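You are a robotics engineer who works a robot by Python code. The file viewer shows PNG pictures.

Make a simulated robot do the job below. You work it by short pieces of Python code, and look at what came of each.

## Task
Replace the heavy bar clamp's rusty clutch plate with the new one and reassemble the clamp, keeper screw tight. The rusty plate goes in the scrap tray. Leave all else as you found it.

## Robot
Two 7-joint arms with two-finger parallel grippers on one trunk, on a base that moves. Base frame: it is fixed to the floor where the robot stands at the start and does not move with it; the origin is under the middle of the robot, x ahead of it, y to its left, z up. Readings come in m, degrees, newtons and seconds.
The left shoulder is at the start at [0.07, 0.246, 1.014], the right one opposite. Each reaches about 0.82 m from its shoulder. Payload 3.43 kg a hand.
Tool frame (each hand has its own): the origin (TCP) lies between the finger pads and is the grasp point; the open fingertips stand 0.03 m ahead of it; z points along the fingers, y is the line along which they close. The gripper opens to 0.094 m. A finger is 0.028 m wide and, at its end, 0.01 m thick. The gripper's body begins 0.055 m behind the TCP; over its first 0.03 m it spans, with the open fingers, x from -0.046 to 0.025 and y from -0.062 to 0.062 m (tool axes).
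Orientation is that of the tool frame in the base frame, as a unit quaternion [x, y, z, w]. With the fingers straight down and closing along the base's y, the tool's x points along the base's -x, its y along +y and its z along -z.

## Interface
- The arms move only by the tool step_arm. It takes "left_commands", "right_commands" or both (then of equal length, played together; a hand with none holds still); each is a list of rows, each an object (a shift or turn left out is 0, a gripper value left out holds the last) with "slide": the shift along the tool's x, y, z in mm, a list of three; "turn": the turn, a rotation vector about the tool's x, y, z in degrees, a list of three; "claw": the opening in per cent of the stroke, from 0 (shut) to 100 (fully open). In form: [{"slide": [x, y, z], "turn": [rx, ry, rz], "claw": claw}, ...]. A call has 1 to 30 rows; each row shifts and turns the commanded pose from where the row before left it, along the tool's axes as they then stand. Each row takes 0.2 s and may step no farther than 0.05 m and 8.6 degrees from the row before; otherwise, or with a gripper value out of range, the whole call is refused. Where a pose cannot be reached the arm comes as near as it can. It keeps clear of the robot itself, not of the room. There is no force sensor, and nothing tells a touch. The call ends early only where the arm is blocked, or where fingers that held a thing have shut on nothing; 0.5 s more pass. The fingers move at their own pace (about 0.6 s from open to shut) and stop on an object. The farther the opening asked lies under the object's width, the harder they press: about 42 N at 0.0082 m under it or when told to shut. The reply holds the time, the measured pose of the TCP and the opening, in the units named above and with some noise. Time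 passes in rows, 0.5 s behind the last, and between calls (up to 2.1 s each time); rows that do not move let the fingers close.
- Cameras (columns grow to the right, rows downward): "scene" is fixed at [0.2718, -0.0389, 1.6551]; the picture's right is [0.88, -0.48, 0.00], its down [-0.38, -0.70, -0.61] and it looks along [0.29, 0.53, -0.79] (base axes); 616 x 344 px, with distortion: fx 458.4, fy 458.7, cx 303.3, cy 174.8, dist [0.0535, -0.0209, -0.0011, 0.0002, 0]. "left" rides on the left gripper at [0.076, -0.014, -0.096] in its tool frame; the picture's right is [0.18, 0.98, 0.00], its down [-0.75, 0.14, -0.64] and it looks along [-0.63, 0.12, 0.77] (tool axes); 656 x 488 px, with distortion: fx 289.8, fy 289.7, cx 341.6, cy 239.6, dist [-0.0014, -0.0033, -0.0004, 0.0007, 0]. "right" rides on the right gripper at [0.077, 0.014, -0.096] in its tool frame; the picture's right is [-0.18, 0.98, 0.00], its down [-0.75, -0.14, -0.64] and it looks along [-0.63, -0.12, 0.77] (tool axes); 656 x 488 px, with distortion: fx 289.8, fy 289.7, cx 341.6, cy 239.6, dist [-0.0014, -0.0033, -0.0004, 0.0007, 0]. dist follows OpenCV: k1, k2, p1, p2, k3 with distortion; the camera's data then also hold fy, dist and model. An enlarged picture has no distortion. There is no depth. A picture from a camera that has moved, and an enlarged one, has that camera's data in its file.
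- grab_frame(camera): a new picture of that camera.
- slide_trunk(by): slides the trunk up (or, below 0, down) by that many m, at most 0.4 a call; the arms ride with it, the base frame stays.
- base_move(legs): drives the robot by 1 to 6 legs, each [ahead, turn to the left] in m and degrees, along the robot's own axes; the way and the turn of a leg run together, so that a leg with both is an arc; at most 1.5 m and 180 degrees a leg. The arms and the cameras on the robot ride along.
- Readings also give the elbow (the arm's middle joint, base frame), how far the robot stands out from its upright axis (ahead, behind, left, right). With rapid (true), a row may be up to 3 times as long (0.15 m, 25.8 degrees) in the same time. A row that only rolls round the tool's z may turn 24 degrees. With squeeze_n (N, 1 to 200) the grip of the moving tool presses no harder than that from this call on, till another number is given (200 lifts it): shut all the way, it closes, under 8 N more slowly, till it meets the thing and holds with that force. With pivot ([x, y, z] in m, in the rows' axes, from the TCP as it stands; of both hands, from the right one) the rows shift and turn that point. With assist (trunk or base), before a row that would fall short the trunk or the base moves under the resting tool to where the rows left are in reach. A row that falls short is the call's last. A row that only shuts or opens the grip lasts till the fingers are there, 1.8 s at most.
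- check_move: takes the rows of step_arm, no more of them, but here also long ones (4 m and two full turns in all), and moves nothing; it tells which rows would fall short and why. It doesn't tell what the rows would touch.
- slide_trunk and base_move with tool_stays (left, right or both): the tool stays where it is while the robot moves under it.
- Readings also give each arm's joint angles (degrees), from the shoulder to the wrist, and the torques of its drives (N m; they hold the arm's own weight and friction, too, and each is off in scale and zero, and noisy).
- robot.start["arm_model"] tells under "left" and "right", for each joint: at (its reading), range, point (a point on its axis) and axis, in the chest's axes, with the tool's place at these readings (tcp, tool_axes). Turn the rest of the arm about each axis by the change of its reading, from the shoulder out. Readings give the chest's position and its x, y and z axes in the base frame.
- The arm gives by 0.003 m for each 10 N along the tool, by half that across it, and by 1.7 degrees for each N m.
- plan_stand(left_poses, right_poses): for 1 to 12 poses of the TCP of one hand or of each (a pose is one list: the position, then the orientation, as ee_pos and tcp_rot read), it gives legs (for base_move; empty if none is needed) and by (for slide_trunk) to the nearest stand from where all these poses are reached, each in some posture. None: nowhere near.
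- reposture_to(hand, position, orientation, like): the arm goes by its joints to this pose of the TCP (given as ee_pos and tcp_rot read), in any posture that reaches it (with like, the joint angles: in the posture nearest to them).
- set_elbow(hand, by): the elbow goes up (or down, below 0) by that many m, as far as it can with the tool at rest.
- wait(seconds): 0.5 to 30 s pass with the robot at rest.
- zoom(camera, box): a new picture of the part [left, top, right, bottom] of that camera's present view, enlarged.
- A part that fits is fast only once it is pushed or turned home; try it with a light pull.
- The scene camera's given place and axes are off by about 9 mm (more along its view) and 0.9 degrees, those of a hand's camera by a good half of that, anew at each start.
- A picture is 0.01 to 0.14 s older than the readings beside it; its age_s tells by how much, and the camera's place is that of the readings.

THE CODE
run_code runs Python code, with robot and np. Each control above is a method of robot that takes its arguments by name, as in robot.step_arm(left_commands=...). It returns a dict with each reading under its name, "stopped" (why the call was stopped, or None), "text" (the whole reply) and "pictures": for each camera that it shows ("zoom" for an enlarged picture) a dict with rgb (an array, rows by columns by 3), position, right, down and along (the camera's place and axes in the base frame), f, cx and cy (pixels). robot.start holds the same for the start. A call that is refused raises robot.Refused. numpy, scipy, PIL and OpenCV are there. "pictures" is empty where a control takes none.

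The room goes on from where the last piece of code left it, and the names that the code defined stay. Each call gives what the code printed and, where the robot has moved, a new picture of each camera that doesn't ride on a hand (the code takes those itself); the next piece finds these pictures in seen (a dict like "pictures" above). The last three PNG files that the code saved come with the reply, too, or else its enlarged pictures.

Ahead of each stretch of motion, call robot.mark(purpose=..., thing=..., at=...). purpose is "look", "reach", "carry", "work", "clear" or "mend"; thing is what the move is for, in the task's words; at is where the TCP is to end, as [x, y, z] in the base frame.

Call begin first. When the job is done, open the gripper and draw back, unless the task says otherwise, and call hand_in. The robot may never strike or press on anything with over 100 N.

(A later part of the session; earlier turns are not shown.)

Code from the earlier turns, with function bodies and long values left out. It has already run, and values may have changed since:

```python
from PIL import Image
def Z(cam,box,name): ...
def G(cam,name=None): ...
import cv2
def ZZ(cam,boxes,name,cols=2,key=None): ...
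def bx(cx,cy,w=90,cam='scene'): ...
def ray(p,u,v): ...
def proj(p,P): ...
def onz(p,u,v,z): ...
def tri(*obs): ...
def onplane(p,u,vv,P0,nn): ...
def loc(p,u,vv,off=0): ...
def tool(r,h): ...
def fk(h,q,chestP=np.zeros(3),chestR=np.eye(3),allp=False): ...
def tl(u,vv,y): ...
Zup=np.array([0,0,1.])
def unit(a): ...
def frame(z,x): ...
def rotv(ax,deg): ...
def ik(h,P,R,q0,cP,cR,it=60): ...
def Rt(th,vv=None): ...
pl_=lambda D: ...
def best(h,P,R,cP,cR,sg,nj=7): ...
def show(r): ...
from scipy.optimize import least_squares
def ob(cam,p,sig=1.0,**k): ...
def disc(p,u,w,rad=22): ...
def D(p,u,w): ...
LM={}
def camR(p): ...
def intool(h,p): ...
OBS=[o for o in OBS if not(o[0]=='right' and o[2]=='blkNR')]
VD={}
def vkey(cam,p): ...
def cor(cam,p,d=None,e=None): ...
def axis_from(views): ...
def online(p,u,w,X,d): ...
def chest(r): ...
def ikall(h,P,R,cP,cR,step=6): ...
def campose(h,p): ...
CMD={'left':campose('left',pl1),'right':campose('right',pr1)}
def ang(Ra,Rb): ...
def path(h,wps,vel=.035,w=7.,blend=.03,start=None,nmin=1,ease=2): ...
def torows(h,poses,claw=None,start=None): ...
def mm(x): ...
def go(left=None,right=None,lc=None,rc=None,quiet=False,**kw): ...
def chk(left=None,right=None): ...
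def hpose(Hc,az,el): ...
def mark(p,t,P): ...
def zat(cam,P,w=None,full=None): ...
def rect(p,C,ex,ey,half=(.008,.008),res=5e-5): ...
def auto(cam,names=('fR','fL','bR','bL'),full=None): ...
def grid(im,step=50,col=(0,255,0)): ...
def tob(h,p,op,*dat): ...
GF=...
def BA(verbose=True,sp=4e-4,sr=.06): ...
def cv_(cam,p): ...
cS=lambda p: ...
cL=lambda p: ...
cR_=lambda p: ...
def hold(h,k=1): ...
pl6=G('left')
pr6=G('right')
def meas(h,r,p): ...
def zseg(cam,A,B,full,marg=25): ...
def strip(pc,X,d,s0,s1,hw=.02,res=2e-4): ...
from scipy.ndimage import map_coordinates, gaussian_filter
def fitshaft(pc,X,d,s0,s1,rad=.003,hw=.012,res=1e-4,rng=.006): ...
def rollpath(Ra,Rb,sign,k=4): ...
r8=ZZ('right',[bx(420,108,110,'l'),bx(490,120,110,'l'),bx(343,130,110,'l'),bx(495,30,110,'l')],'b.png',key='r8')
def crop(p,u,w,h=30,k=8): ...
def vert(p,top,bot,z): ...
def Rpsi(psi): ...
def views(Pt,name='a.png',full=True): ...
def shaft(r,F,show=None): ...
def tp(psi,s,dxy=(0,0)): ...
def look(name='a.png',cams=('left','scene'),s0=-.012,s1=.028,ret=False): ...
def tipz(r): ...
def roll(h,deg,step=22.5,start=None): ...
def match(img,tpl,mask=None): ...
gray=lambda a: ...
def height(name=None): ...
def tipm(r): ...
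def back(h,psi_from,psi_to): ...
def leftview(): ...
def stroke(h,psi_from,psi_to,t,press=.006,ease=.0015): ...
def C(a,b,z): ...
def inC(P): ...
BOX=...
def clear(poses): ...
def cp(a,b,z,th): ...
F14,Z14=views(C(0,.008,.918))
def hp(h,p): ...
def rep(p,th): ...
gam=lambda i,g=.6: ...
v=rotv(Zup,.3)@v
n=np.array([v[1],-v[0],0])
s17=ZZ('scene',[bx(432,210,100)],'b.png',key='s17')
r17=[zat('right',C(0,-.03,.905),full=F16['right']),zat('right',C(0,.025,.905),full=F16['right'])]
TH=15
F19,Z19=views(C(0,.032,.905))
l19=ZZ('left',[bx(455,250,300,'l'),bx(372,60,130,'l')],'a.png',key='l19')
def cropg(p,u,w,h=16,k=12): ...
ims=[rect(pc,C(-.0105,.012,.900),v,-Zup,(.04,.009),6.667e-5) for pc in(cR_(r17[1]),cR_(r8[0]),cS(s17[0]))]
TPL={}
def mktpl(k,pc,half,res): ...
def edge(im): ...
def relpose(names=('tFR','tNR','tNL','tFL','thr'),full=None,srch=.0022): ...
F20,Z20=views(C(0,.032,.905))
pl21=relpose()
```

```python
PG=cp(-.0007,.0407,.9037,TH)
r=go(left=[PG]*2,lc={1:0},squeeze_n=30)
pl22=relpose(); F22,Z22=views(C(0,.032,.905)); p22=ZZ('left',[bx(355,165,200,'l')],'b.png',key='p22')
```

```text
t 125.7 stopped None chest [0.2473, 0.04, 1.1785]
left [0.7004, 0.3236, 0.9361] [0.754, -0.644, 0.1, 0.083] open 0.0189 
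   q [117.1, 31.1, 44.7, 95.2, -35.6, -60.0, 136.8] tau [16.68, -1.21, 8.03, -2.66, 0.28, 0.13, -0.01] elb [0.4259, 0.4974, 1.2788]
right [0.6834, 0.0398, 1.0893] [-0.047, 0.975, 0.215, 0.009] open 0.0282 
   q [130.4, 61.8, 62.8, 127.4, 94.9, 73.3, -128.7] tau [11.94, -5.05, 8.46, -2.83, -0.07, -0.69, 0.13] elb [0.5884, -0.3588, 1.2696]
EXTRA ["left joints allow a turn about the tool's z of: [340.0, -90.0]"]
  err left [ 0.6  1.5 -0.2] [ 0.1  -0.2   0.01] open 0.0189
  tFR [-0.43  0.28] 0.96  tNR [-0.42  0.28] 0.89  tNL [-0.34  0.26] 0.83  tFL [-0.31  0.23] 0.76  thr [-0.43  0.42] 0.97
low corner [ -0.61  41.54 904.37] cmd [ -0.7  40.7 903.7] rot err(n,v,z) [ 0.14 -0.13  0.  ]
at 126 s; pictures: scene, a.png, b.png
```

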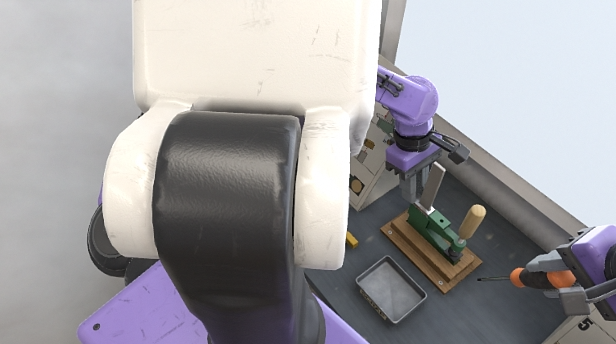

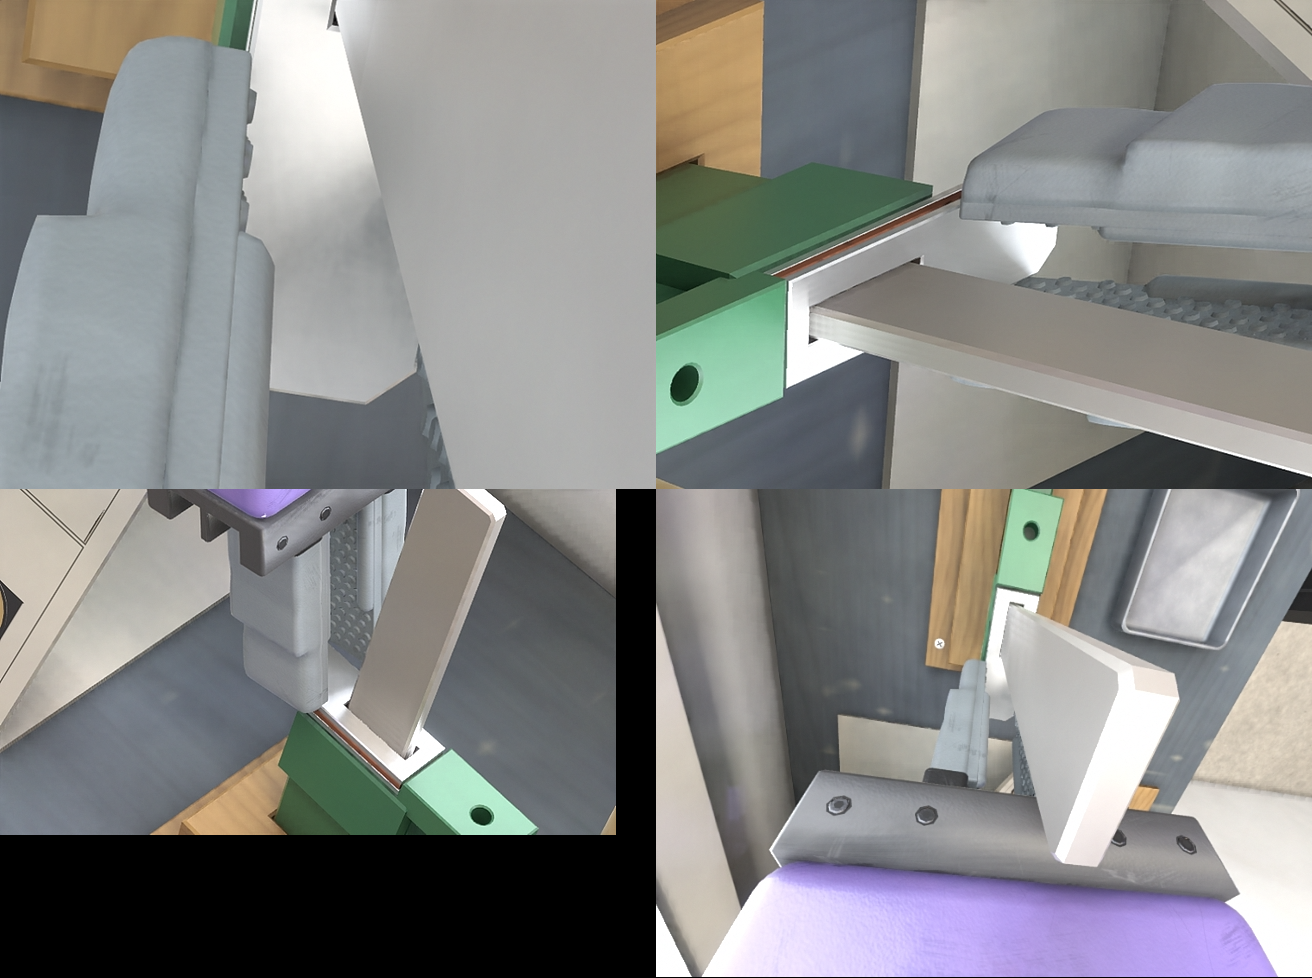

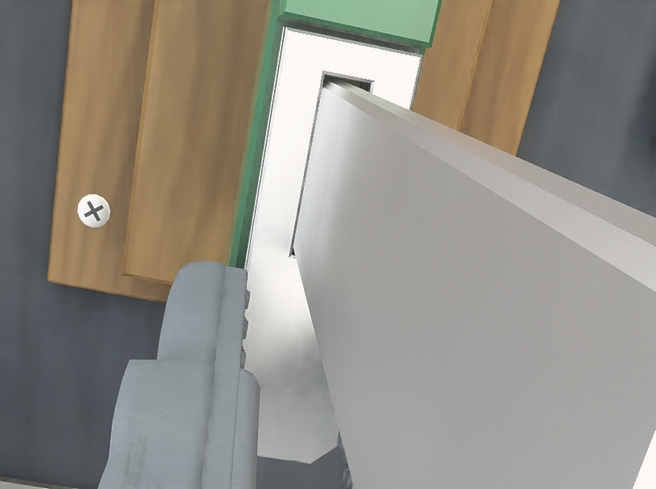

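```python
mark('carry','top clutch plate',cp(0,.0407,1.045,TH)[0])
r=go(left=[cp(-.0006,.0407,.9037+z,TH) for z in(.0015,.0035,.006,.008)])
pl23=relpose(); F23,Z23=views(C(0,.02,.908)); p23=ZZ('left',[bx(355,165,200,'l')],'b.png',key='p23')
```

```text
t 127.0 stopped None chest [0.2473, 0.04, 1.1785]
left [0.7001, 0.3227, 0.9436] [0.754, -0.644, 0.1, 0.084] open 0.0188 
   q [118.0, 31.1, 44.8, 95.3, -34.7, -60.8, 136.9] tau [17.77, -0.79, 7.99, -2.88, 0.27, 0.11, 0.02] elb [0.4209, 0.4932, 1.2843]
right [0.6834, 0.0398, 1.0892] [-0.047, 0.975, 0.215, 0.009] open 0.0282 
   q [130.4, 61.8, 62.8, 127.4, 94.9, 73.3, -128.7] tau [11.95, -5.03, 8.44, -2.74, -0.06, -0.69, 0.11] elb [0.5884, -0.3588, 1.2696]
EXTRA ["left joints allow a turn about the tool's z of: [340.0, -90.0]"]
  err left [ 0.2  0.5 -0.7] [ 0.01 -0.12 -0.  ] open 0.0188
  tFR [0.41 1.13] 0.93  tNR [0.4  1.17] 0.71  tNL [0.18 1.14] 0.89  tFL [0.18 1.12] 0.93  thr [0.64 0.98] 0.98
low corner [ -0.15  41.14 911.24] cmd [ -0.6  40.7 911.7] rot err(n,v,z) [ 0.14 -0.05  0.02]
at 127 s; pictures: scene, a.png, b.png
```

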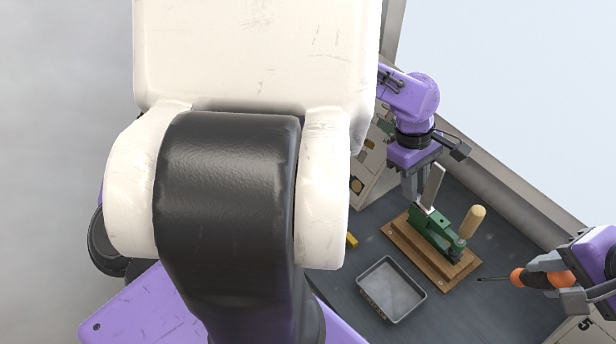

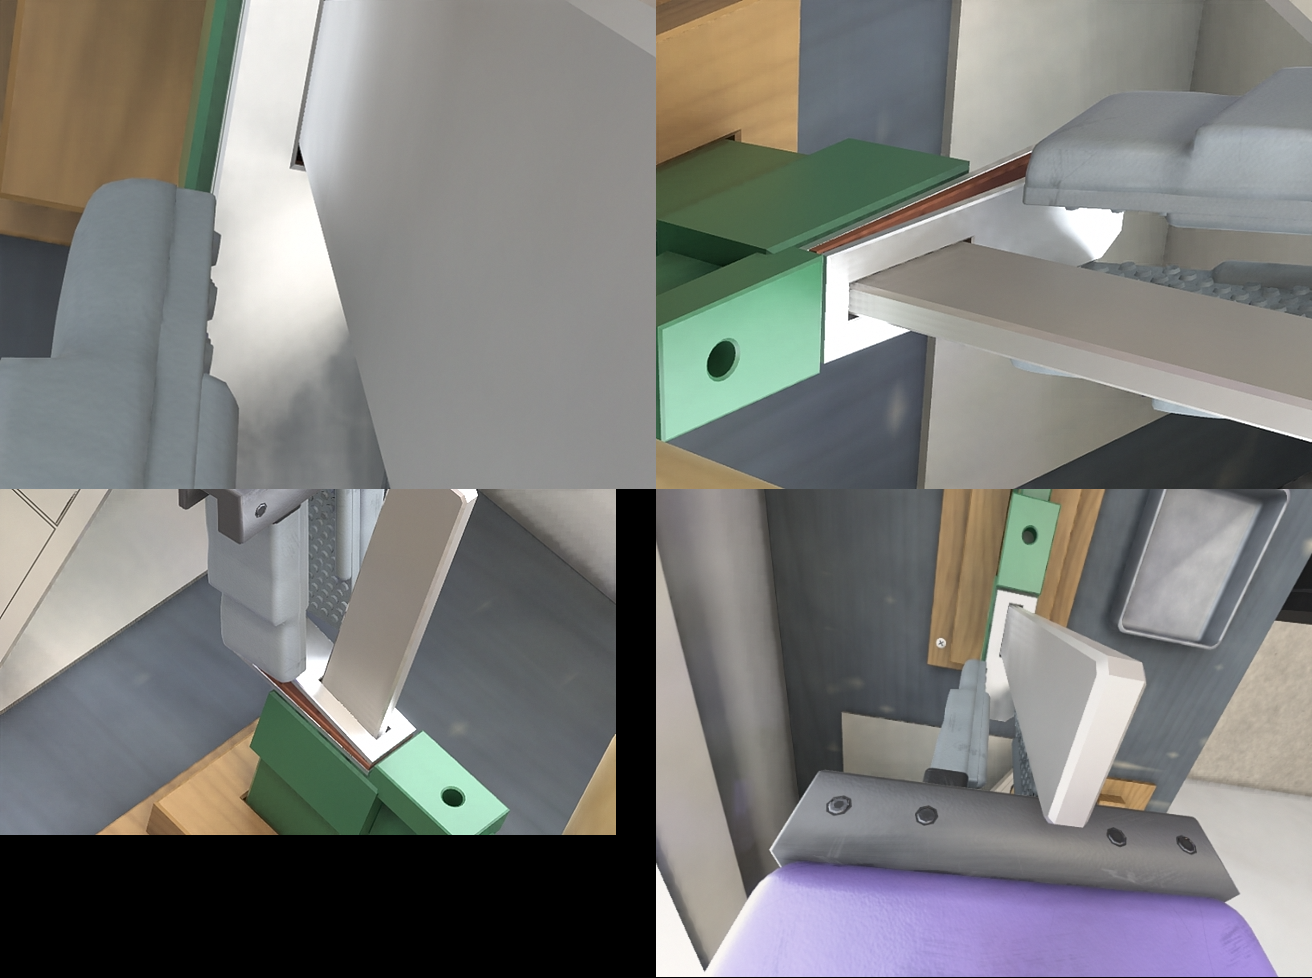

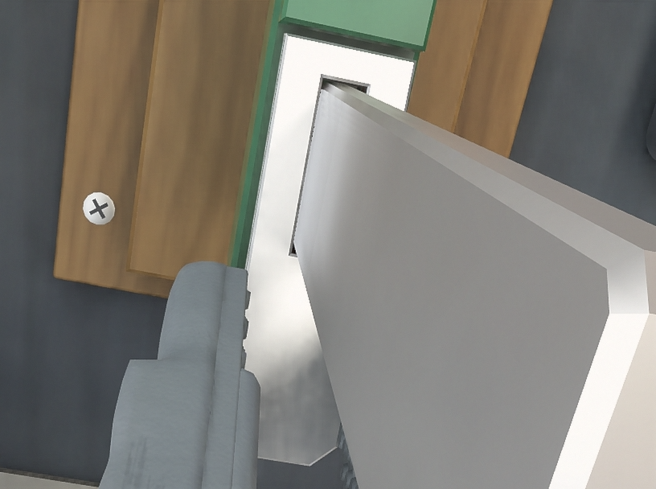

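```python
P,R=hp('left',pl23); Q=P+R@[.045,0,-.10]
auto('right',('fR','fL'),F23['right']); ob('right',Z23['right'],1,thr=(67,359)); 
za=zat('right',Q,w=200,full=F23['right']); zb_=zat('scene',Q,full=F23['scene'])
def wire(pc,P,R,k=2):
    im=cv2.resize(pc['rgb'],None,fx=k,fy=k,interpolation=cv2.INTER_CUBIC)
    for x in np.arange(.025,.081,.01):
        for z in np.arange(-.135,-.054,.01):
            u=proj(pc,P+R@[x,0,z])*k+(k-1)/2; cv2.circle(im,(int(u[0]),int(u[1])),3 if abs(z+.095)<1e-6 else 2,(255,0,0) if abs(z+.095)<1e-6 else (0,255,0),-1)
    return im
e=VD[vkey('right',Z19['right'])]
Image.fromarray(wire(cor('right',za,e=e),P,R)).save('a.png'); Image.fromarray(wire(cS(zb_),P,R)).save('b.png')
P6,R6=campose('left',pl6); pc=cR_(pr6); im=wire(pc,P6,R6,4)[:900,1600:]; Image.fromarray(im).save('c.png'); print(R6.T@(pc['position']-P6),R.T@(za['position']-P),R.T@(zb_['position']-P))
```

```text
auto right [('fR', [-0.48, 1.73]), ('fL', [-0.56, 2.34])]
[-0.2207 -0.0745  0.003 ] [ 0.3481  0.1434 -0.1542] [ 0.4625  0.4793 -0.6136]
at 127 s; pictures: a.png, b.png, c.png
```

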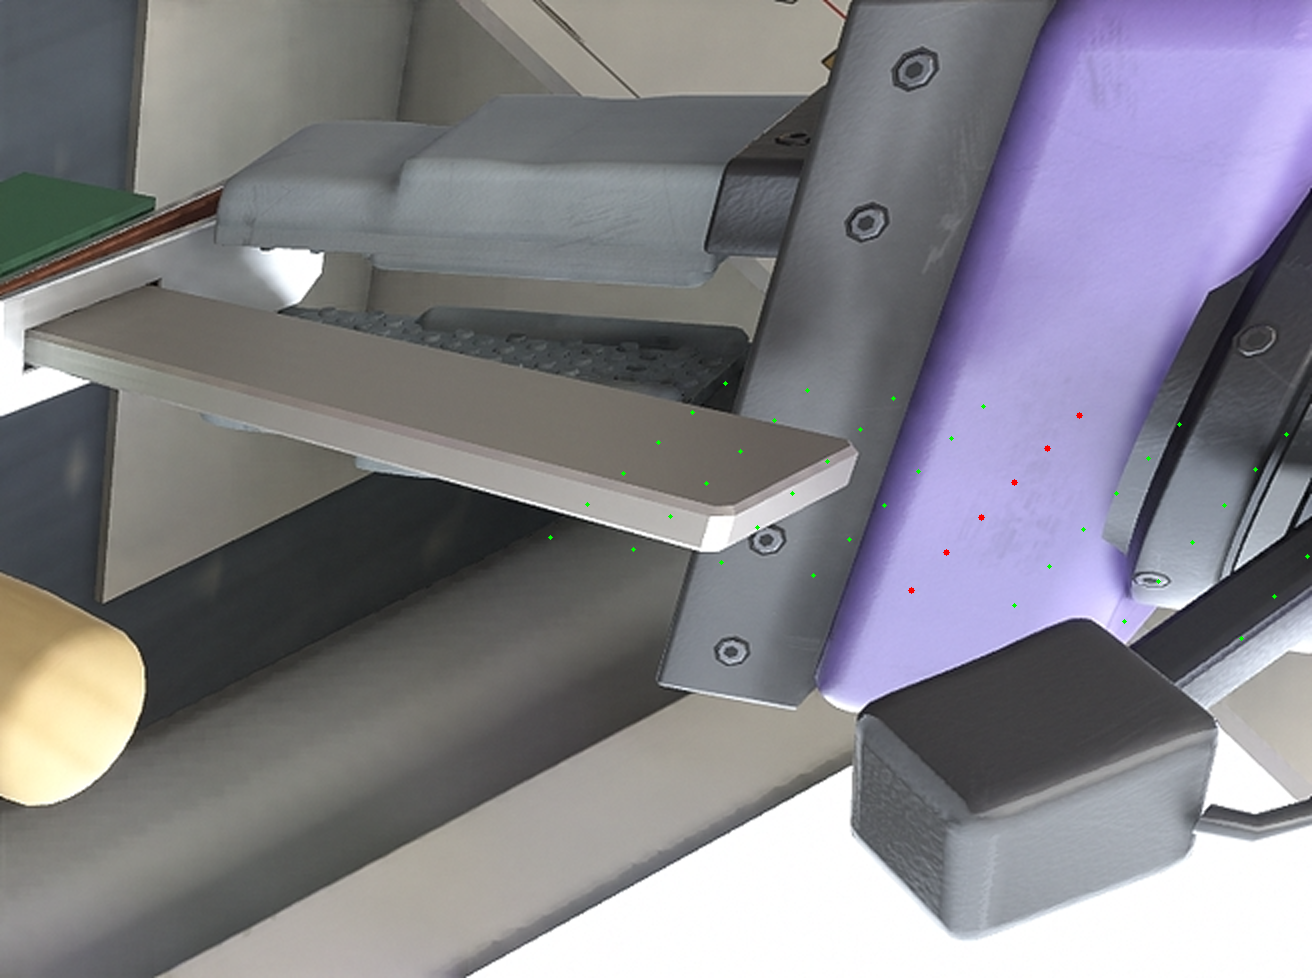

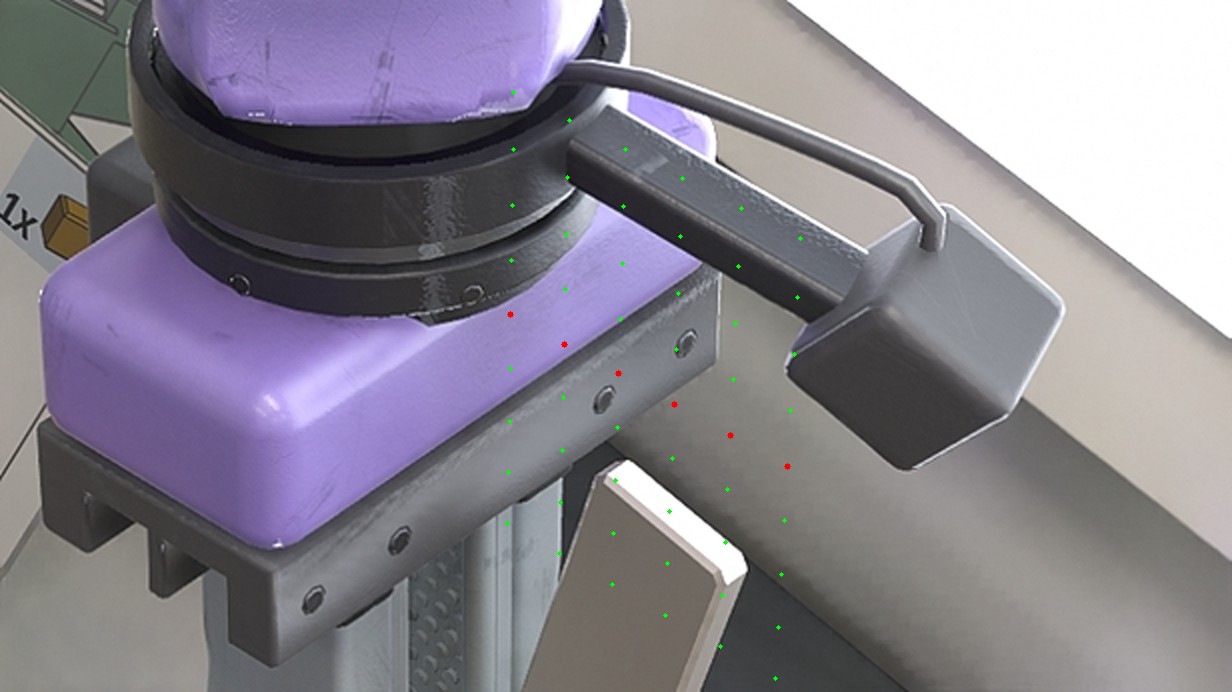

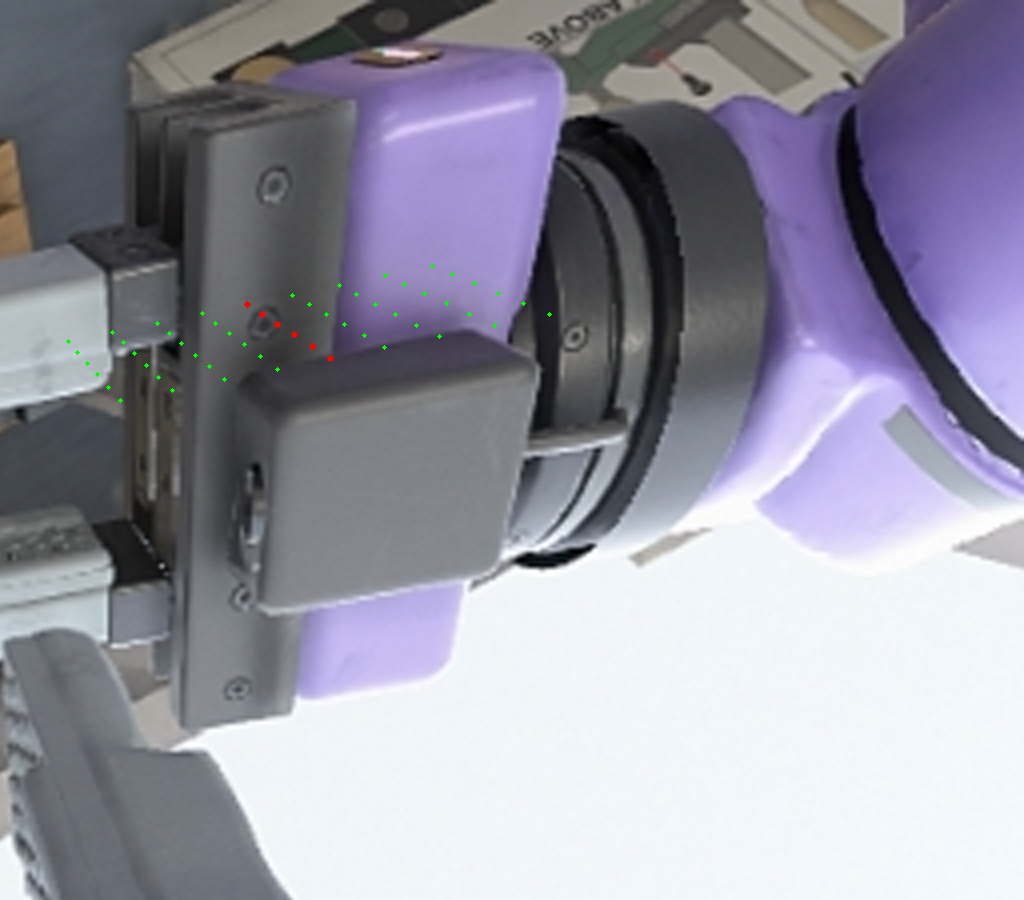

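```python
BOX.update({'body':((-.025,-.057,-.108),(.025,.057,-.055)),'ring':((-.038,-.038,-.2),(.038,.038,-.108)),'cam':((.068,-.032,-.135),(.108,-.002,-.091)),'brk':((.03,-.025,-.135),(.08,.003,-.118)),'fing+':((-.014,.010,-.055),(.014,.03,.03)),'fing-':((-.014,-.03,-.055),(.014,-.010,.03))})
T2=2.5; PV2=.0523
old=CMD['left']; TH=T2
Lpath=[cp(-.0005,.0407,.907,15),cp(-.0005,.0407,.9038,15),cp(-.0005,.0407,.9038,15),cp(-.0003,.0445,.9045,12),cp(-.0003,.049,.9045,7.5),cp(-.0003,.0517,.9042,4),cp(-.0003,PV2,.9038,T2)]
print(clear(Lpath)); chk(Lpath)
mark('mend','top clutch plate',Lpath[-1][0])
r=go(left=Lpath,lc={2:mm(24.5)})
F24,Z24=views(C(0,.025,.905))
```

```text
{'bar': (0.0048, 'body', 6), 'handle': (0.0237, 'cam', 6), 'board': (0.0134, 'block', 2)}
7 rows: every row is in reach
t 129.0 stopped None chest [0.2473, 0.04, 1.1785]
left [0.6994, 0.3276, 0.9361] [0.76, -0.65, 0.017, 0.012] open 0.0249 
   q [121.2, 22.6, 40.2, 95.1, -39.6, -63.1, 146.2] tau [17.54, -0.65, 6.67, -2.96, 0.13, -0.02, 0.07] elb [0.4398, 0.4633, 1.3057]
right [0.6833, 0.0399, 1.0893] [-0.047, 0.975, 0.215, 0.009] open 0.0282 
   q [130.4, 61.8, 62.8, 127.4, 94.9, 73.3, -128.7] tau [11.92, -4.62, 8.42, -2.75, -0.08, -0.7, 0.12] elb [0.5884, -0.3588, 1.2696]
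EXTRA ["left joints allow a turn about the tool's z of: [340.0, -70.0]"]
  err left [-0.1  0.8  1.7] [ 0.16 -0.2  -0.09] open 0.0249
at 129 s; pictures: scene, a.png
```

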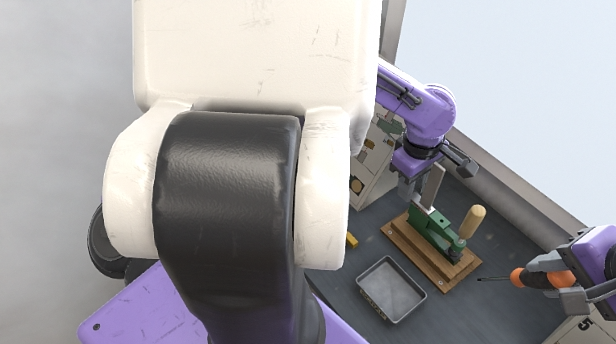

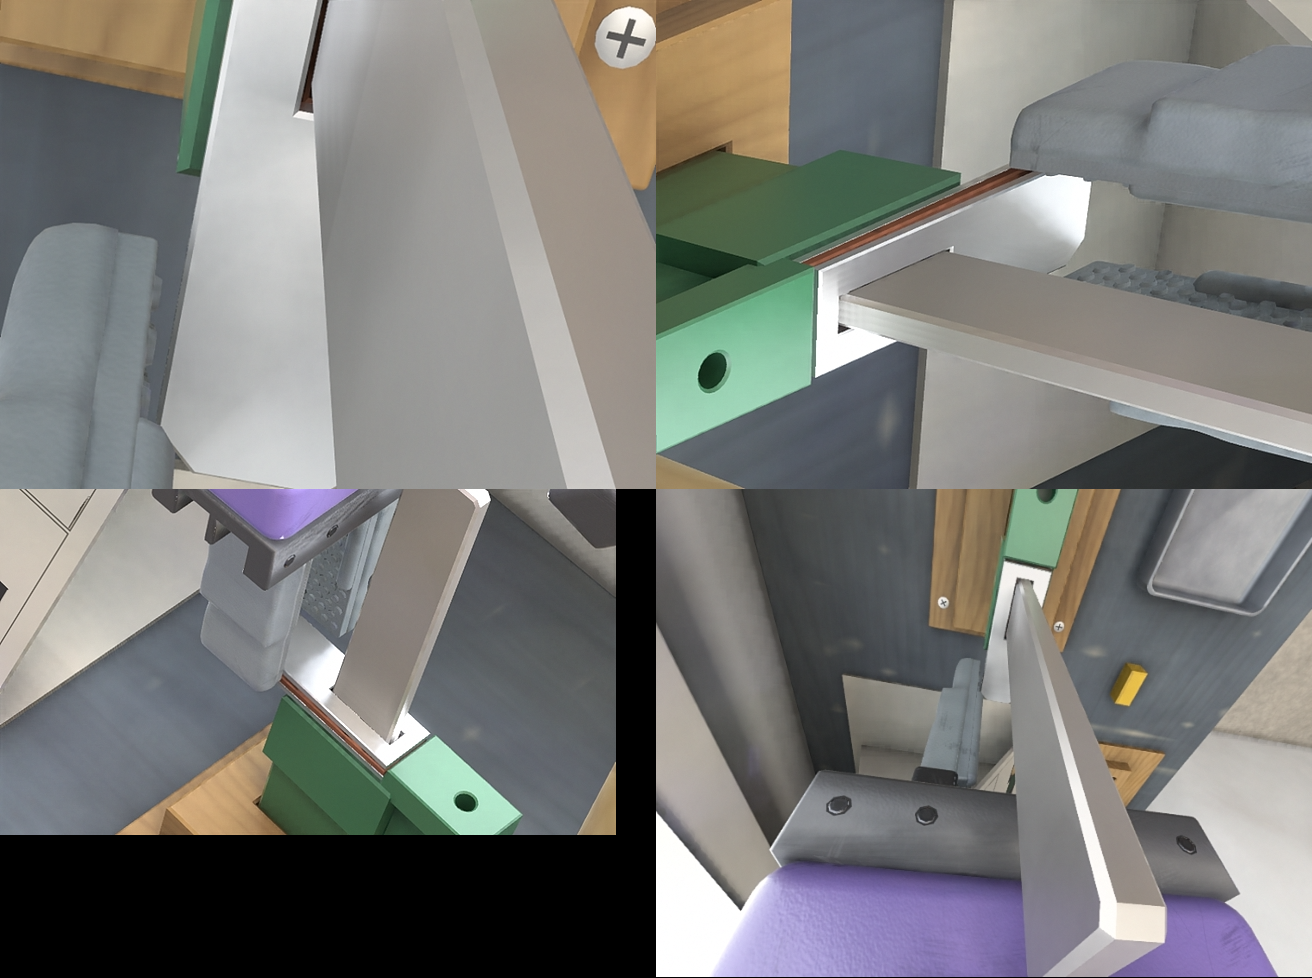

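```python
l24=ZZ('left',[bx(470,425,150,'l'),bx(362,140,230,'l')],'a.png',key='l24'); auto('left',('fL','fL2'),F24['left']); auto('right',('fL','fR'),F24['right'])
Image.fromarray(np.hstack([cropg(Z24['right'],356,166),cropg(Z20['right'],302,194),cropg(Z22['right'],306,217)])).save('b.png')
```

```text
auto left [('fL', [0.72, 1.22]), ('fL2', [0.8, 1.2])]
auto right [('fL', [-0.56, 2.29]), ('fR', [-0.48, 1.68])]
at 129 s; pictures: a.png, b.png
```

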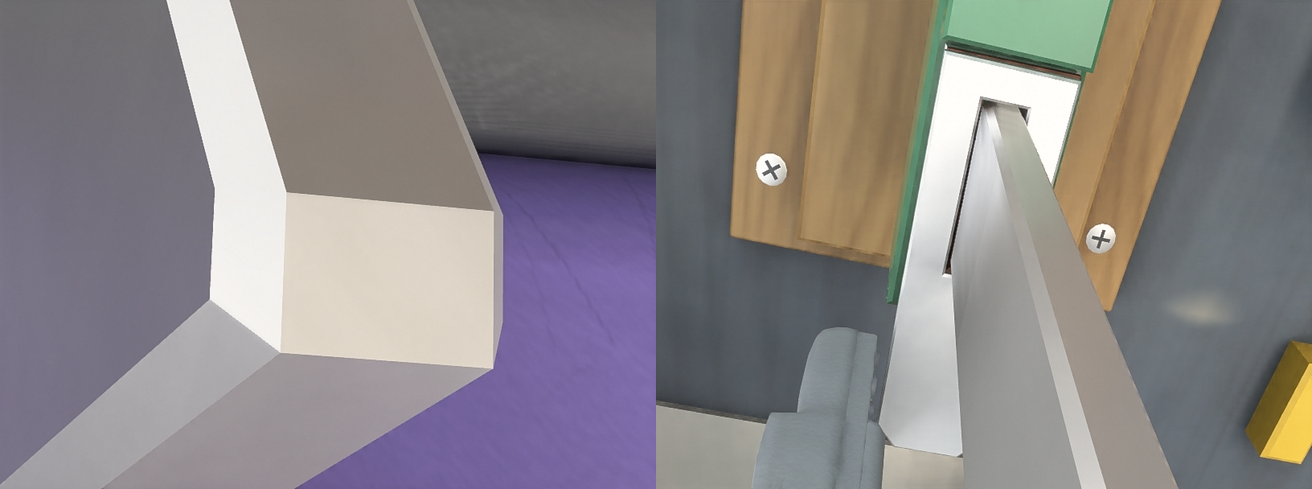

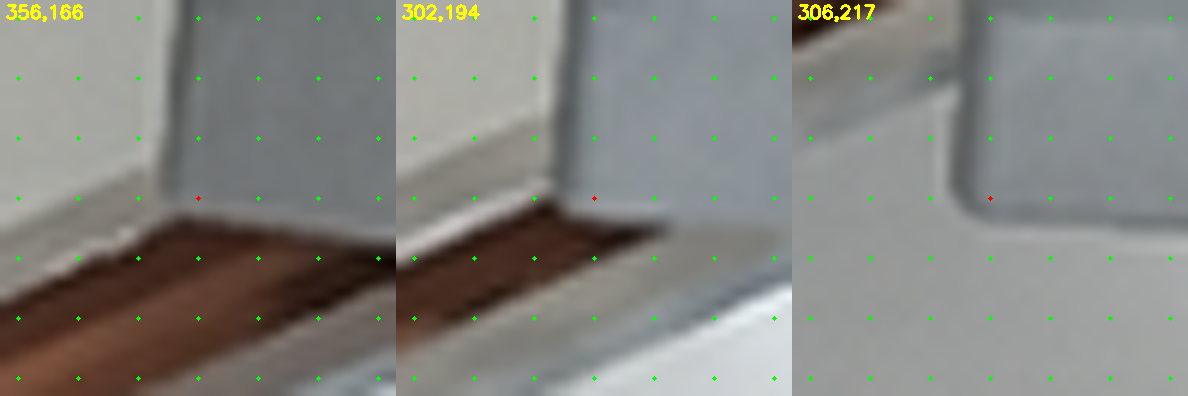

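```python
def pnp(O,full,cam='left',sr=.07):
    f=lambda e:np.r_[np.concatenate([(proj(cor(cam,z,e=e),X0)-u)/s for z,X0,u,s in O]),e[:3]/1e-3,e[3:]/np.radians(sr)]
    s=least_squares(f,np.zeros(6),x_scale=1e-3); VD[vkey(cam,full)]=s.x; print('pnp res',np.round(s.fun,1))
def autoO(cam,full): return [(o[1],LM[o[2]],np.array(o[3:5]),1.) for o in OBS if o[0]==cam and vkey(cam,o[1])==vkey(cam,full) and o[2] in LM]
pnp(autoO('left',F24['left'])+[(l24[0],LM[k],np.array(u),5.) for k,u in(('barF',(286,193)),('barN',(494,211)),('tFR',(281,352)),('tNR',(493,369)))],F24['left']); rep(F24['left'],TH)
for k in('tFR','tNR'): TPL[k+'2']=(rect(cL(l24[0]),LM[k],v,n,(.0009,.0009),2e-5),.0009,2e-5,LM[k].copy())
e=VD[vkey('right',Z19['right'])]
def sidez(Zr,uv,F,op):
    P,R=hp('left',F); f=P+R@[.0136,GF['f'][1]-(.0943-op)/2,.03]; pc=dict(cR_(Z19['right'])); pc.update(cx=Zr['cx'],cy=Zr['cy'],f=Zr['f'])
    print('model',inC(f),'side view',inC(onplane(pc,*uv,f,v)))
sidez(Z24['right'],(352.5,167),F24['left'],.0249); sidez(Z20['right'],(298.3,195),F20['left'],.0281); sidez(Z22['right'],(302.6,219.2),F22['left'],.0189)
Image.fromarray(grid(rect(cL(l24[1]),C(0,.015,.9068),unit(v+.019*Zup),n,(.04,.014),6.667e-5),15)).save('a.png')
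```

```text
pnp res [-0.1 -0.2  0.3  0.1  1.5 -0.2 -0.6 -1.6 -0.7  1.2 -0.3  0.6  1.  -0.7 -0.5  0.1  0.4  0.1]
low corner [ -0.23  53.12 904.73] cmd [ -0.3  52.3 903.8] rot err(n,v,z) [ 0.23 -0.18  0.01]
model [-13.68  25.54 905.78] side view [-13.42  25.54 906.84]
model [-14.92  15.01 909.79] side view [-14.84  15.01 911.05]
model [-11.08  14.86 911.43] side view [-10.77  14.86 912.75]
at 129 s; pictures: a.png
```

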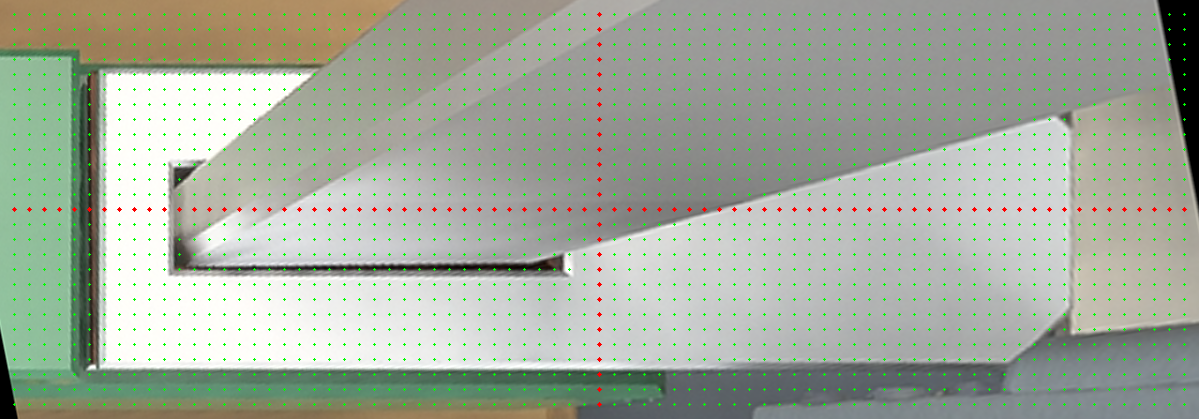

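```python
PG=cp(-.0001,PV2,.9032,TH)
r=go(left=[PG]*3,lc={2:0},squeeze_n=200,quiet=True)
def relpose2(full=None):
    full=full or G('left'); O=[]
    for k in ('tFR2','tNR2'):
        t,half,res,X0=TPL[k]; u=proj(cor('left',full),X0); z=zat('left',X0,w=200,full=full); pc=cor('left',z)
        im=rect(pc,X0,v,n,(half+.005,half+.005),res); x,y,s=match(edge(im),edge(t)); off=(np.array([x,y])-(im.shape[0]-t.shape[0])/2)*res
        if s>.5: O.append((z,X0,proj(pc,X0+v*off[0]+n*off[1]),4.))
        print(' ',k,np.round(off*1e3,2),round(s,2),end='')
    auto('left',('fL','fL2'),full); pnp(O+autoO('left',full),full); rep(full,TH); return full
pl25=relpose2(); p25=ZZ('left',[bx(362,140,230,'l')],'b.png',key='p25'); z25=zat('right',C(0,.025,.905),full=F24['right']); Image.fromarray(z25['rgb']).save('a.png')
```

```text
EXTRA ["left joints allow a turn about the tool's z of: [340.0, -70.0]"]
  err left [ 1.1  0.7 -0.1] [ 0.25 -0.27 -0.09] open 0.019
  tFR2 [ 1.55 -0.77] 0.93  tNR2 [ 1.58 -1.04] 0.94auto left [('fL', [0.17, 0.35]), ('fL2', [0.43, 0.29])]
pnp res [-0.2  0.1 -0.1  0.  -0.1 -0.4  0.4  0.2  0.2 -0.2  0.4  0.4  0.7  0.1]
low corner [  0.4   53.04 903.28] cmd [ -0.1  52.3 903.2] rot err(n,v,z) [ 0.22 -0.12 -0.05]
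at 130 s; pictures: scene, b.png, a.png
```

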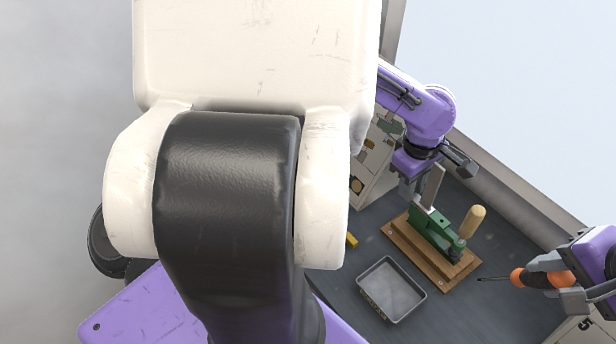

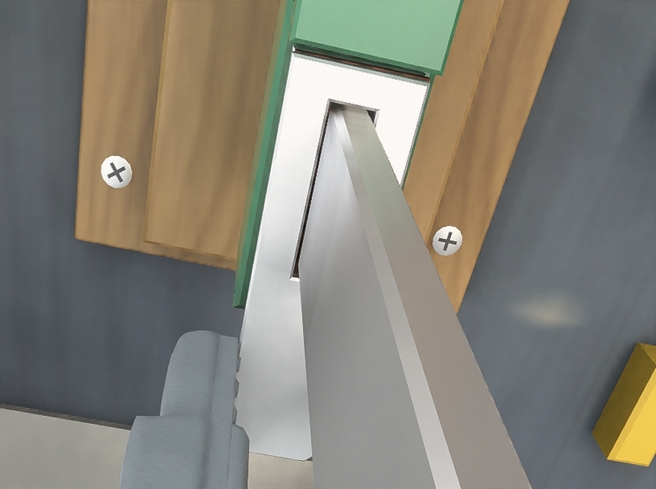

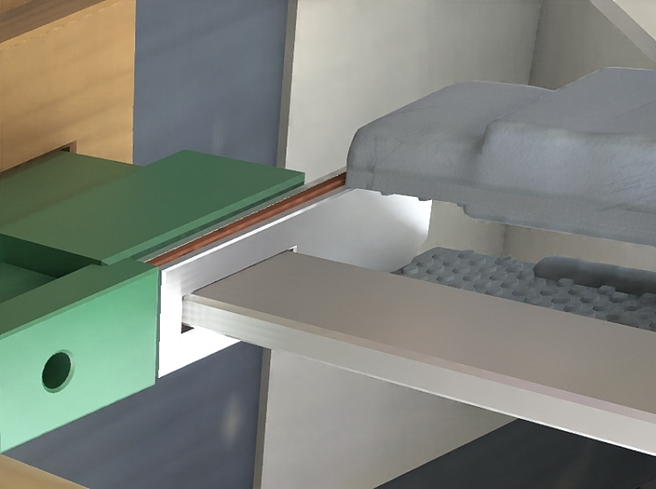

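```python
mark('carry','top clutch plate',cp(0,PV2,1.045,TH)[0])
r=go(left=[cp(-.0002,PV2-.0003,.9032+z,TH) for z in(.0015,.0035,.006,.009)],quiet=True)
pl26=relpose2(); p26=ZZ('left',[bx(362,140,230,'l')],'b.png',key='p26'); z26=zat('right',C(0,.025,.905),full=F24['right']); Image.fromarray(z26['rgb']).save('a.png')
```

```text
EXTRA ["left joints allow a turn about the tool's z of: [350.0, -70.0]"]
  err left [-0.2  1.   0.7] [ 0.25 -0.27 -0.09] open 0.019
  tFR2 [-4.23  1.34] 0.73  tNR2 [ 0.28 -0.48] 0.85auto left [('fL', [0.83, -0.9]), ('fL2', [1.22, -0.9])]
pnp res [ -1.4  11.3   0.4 -10.2  -1.   -1.    2.   -0.2   0.    1.6   0.9   2.    1.8   0.6]
low corner [  0.52  53.08 913.73] cmd [ -0.2  52.  912.2] rot err(n,v,z) [-0.02 -0.11 -0.06]
at 131 s; pictures: scene, b.png, a.png
```

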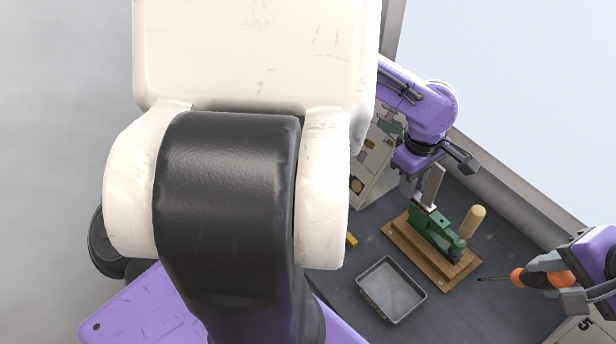

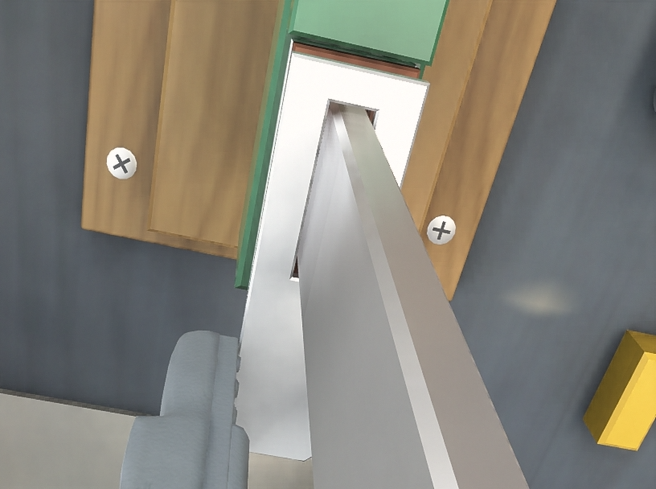

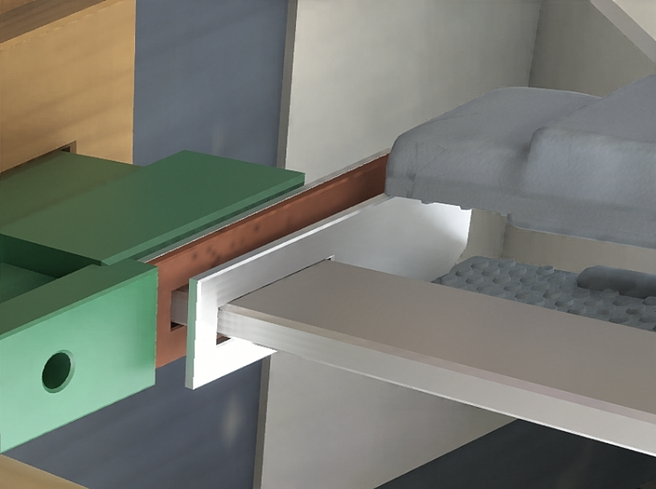

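```python
Lpath=[cp(-.0002,PV2-.0008,.916,TH)]; Lpath+=path('left',[cp(-.0002,PV2-.0008,1.042,TH)],vel=.014,start=Lpath[-1],ease=1)
r=go(left=Lpath)
pl27=G('left'); p27=ZZ('left',[bx(362,140,230,'l'),bx(362,118,110,'l')],'b.png',key='p27'); z27=zat('right',C(0,.012,1.035),full=F24['right'],w=140); Image.fromarray(z27['rgb']).save('a.png'); r27=r
```

```text
t 134.2 stopped None chest [0.2473, 0.04, 1.1787]
left [0.7008, 0.3267, 1.0725] [0.76, -0.649, 0.017, 0.011] open 0.019 
   q [135.0, 25.1, 44.9, 93.9, -23.6, -81.8, 148.4] tau [16.53, -0.84, 6.96, -4.7, 0.14, 0.0, 0.06] elb [0.4023, 0.4596, 1.3573]
right [0.6834, 0.0398, 1.0893] [-0.047, 0.975, 0.215, 0.009] open 0.0282 
   q [130.4, 61.8, 62.8, 127.4, 94.9, 73.3, -128.7] tau [12.02, -5.13, 8.41, -2.77, -0.06, -0.67, 0.12] elb [0.5884, -0.3588, 1.2696]
EXTRA ["left joints allow a turn about the tool's z of: [360.0, -70.0]"]
  err left [ 1.1  0.6 -0.1] [ 0.24 -0.27  0.  ] open 0.019
at 134 s; pictures: scene, b.png, a.png
```

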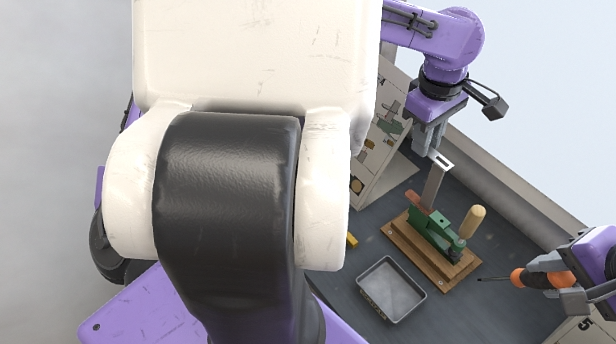

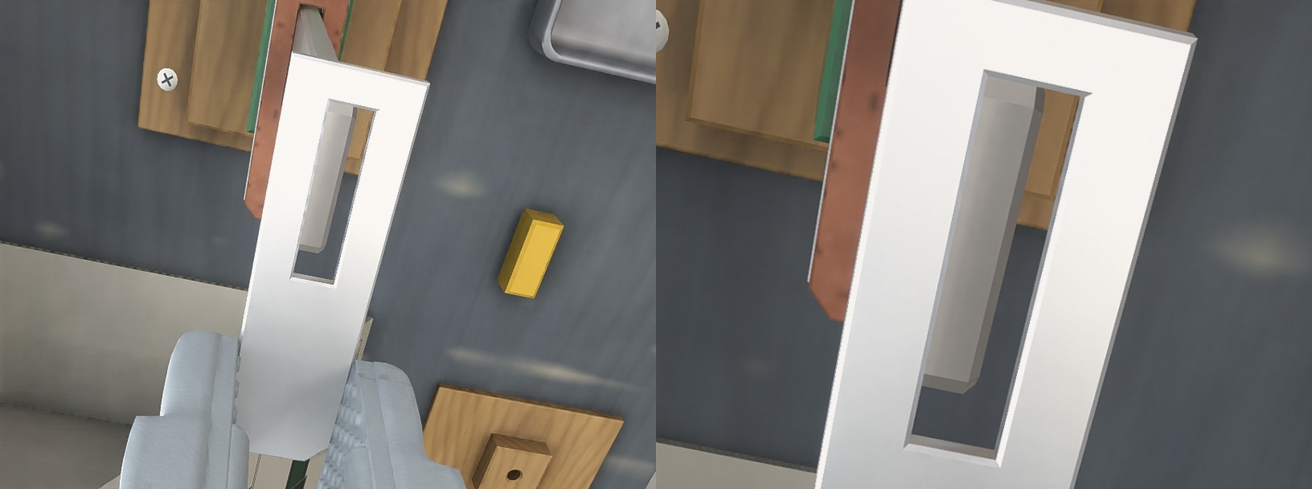

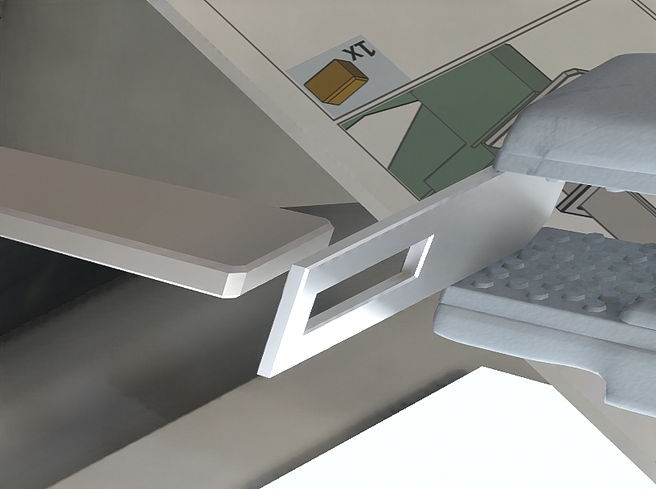

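```python
print(inC(LM['hole']))
BN,BV,BZ=-.156,.2095,LM['hole'][2]-.0012
Lpath=path('left',[cp(-.10,.09,1.04,3),cp(BN,BV,.90,3.6),cp(BN,BV,BZ+.006,3.6)],vel=.032,blend=[.06,.04],ease=2)+[cp(BN,BV,BZ+z,3.6) for z in(.0025,.0008,0)]
print(clear(Lpath)); chk(Lpath)
mark('carry','top clutch plate',Lpath[-1][0])
r=go(left=Lpath)
pl28=G('left','a.png'); p28=ZZ('left',[bx(362,140,230,'l'),bx(362,118,110,'l')],'b.png',key='p28'); rr=G('right'); print(proj(cor('right',rr),LM['hole']))
```

```text
[-154.24  175.25  819.79]
{'bar': (0.0198, 'fing-', 0), 'handle': (0.1107, 'fing-', 0), 'board': (0.065, 'fing-', 16)}
17 rows: every row is in reach
t 137.8 stopped None chest [0.248, 0.0389, 1.1785]
left [0.5209, 0.4596, 0.8508] [0.759, -0.65, 0.022, 0.019] open 0.019 
   q [130.1, 62.6, 18.4, 121.2, -73.2, -57.9, 142.0] tau [10.36, -5.35, 7.03, 0.0, 0.1, 0.19, -0.01] elb [0.2762, 0.5783, 1.2482]
right [0.6834, 0.0399, 1.0893] [-0.047, 0.975, 0.215, 0.009] open 0.0282 
   q [130.4, 61.8, 62.8, 127.4, 94.9, 73.2, -128.6] tau [11.71, -4.95, 8.4, -2.77, -0.06, -0.71, 0.11] elb [0.5884, -0.3588, 1.2696]
EXTRA ["left joints allow a turn about the tool's z of: [310.0, -150.0]"]
  err left [-0.1  1.3  1.4] [ 0.26  0.06 -0.17] open 0.019
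[ 541.7686 -117.1071]
at 138 s; pictures: scene, a.png, b.png
```

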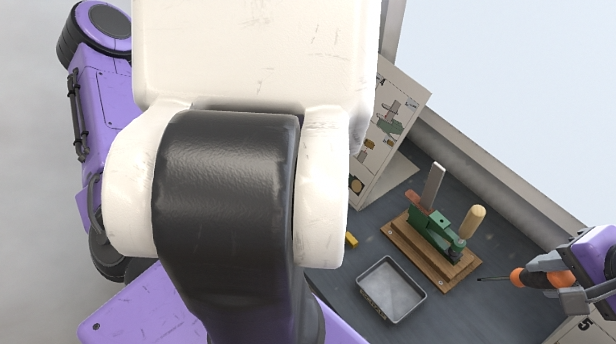

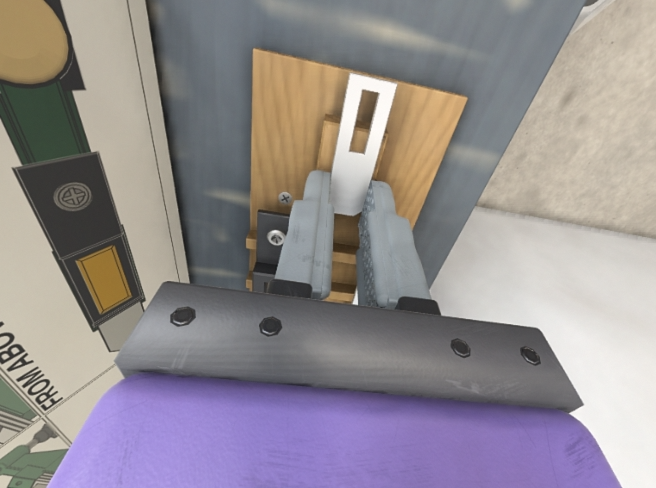

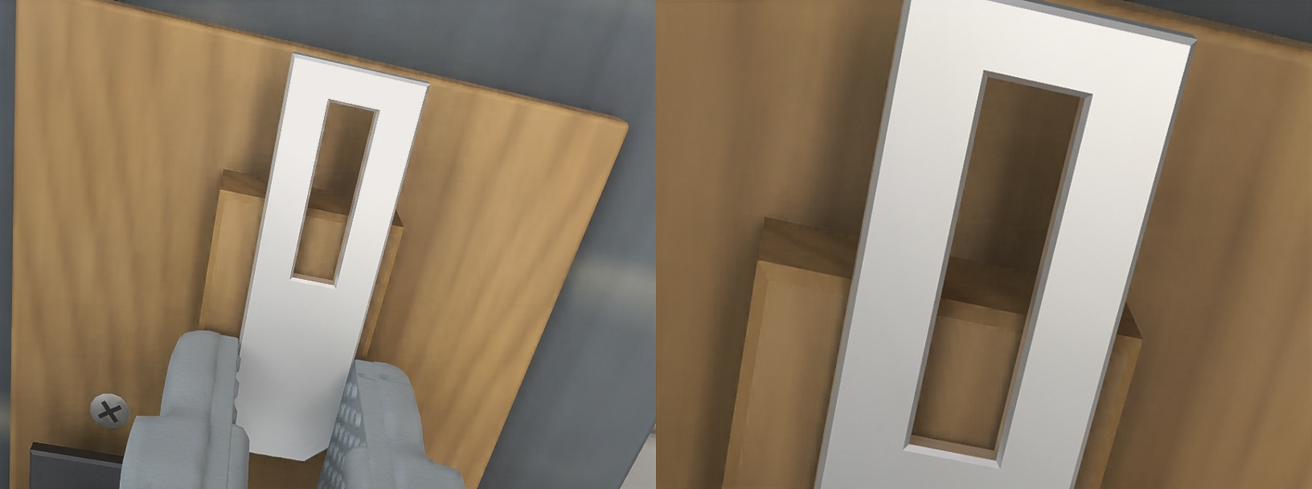

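```python
BD=CMD['left']; rb28=r
r=go(left=[BD],lc=mm(26),quiet=True)
pl29=G('left'); p29=ZZ('left',[bx(362,140,230,'l'),bx(362,118,110,'l')],'b.png',key='p29'); rb29=r
```

```text
EXTRA ["left joints allow a turn about the tool's z of: [310.0, -150.0]"]
  err left [0.2 1.3 1.2] [ 0.26  0.06 -0.17] open 0.026
at 138 s; pictures: scene, b.png
```

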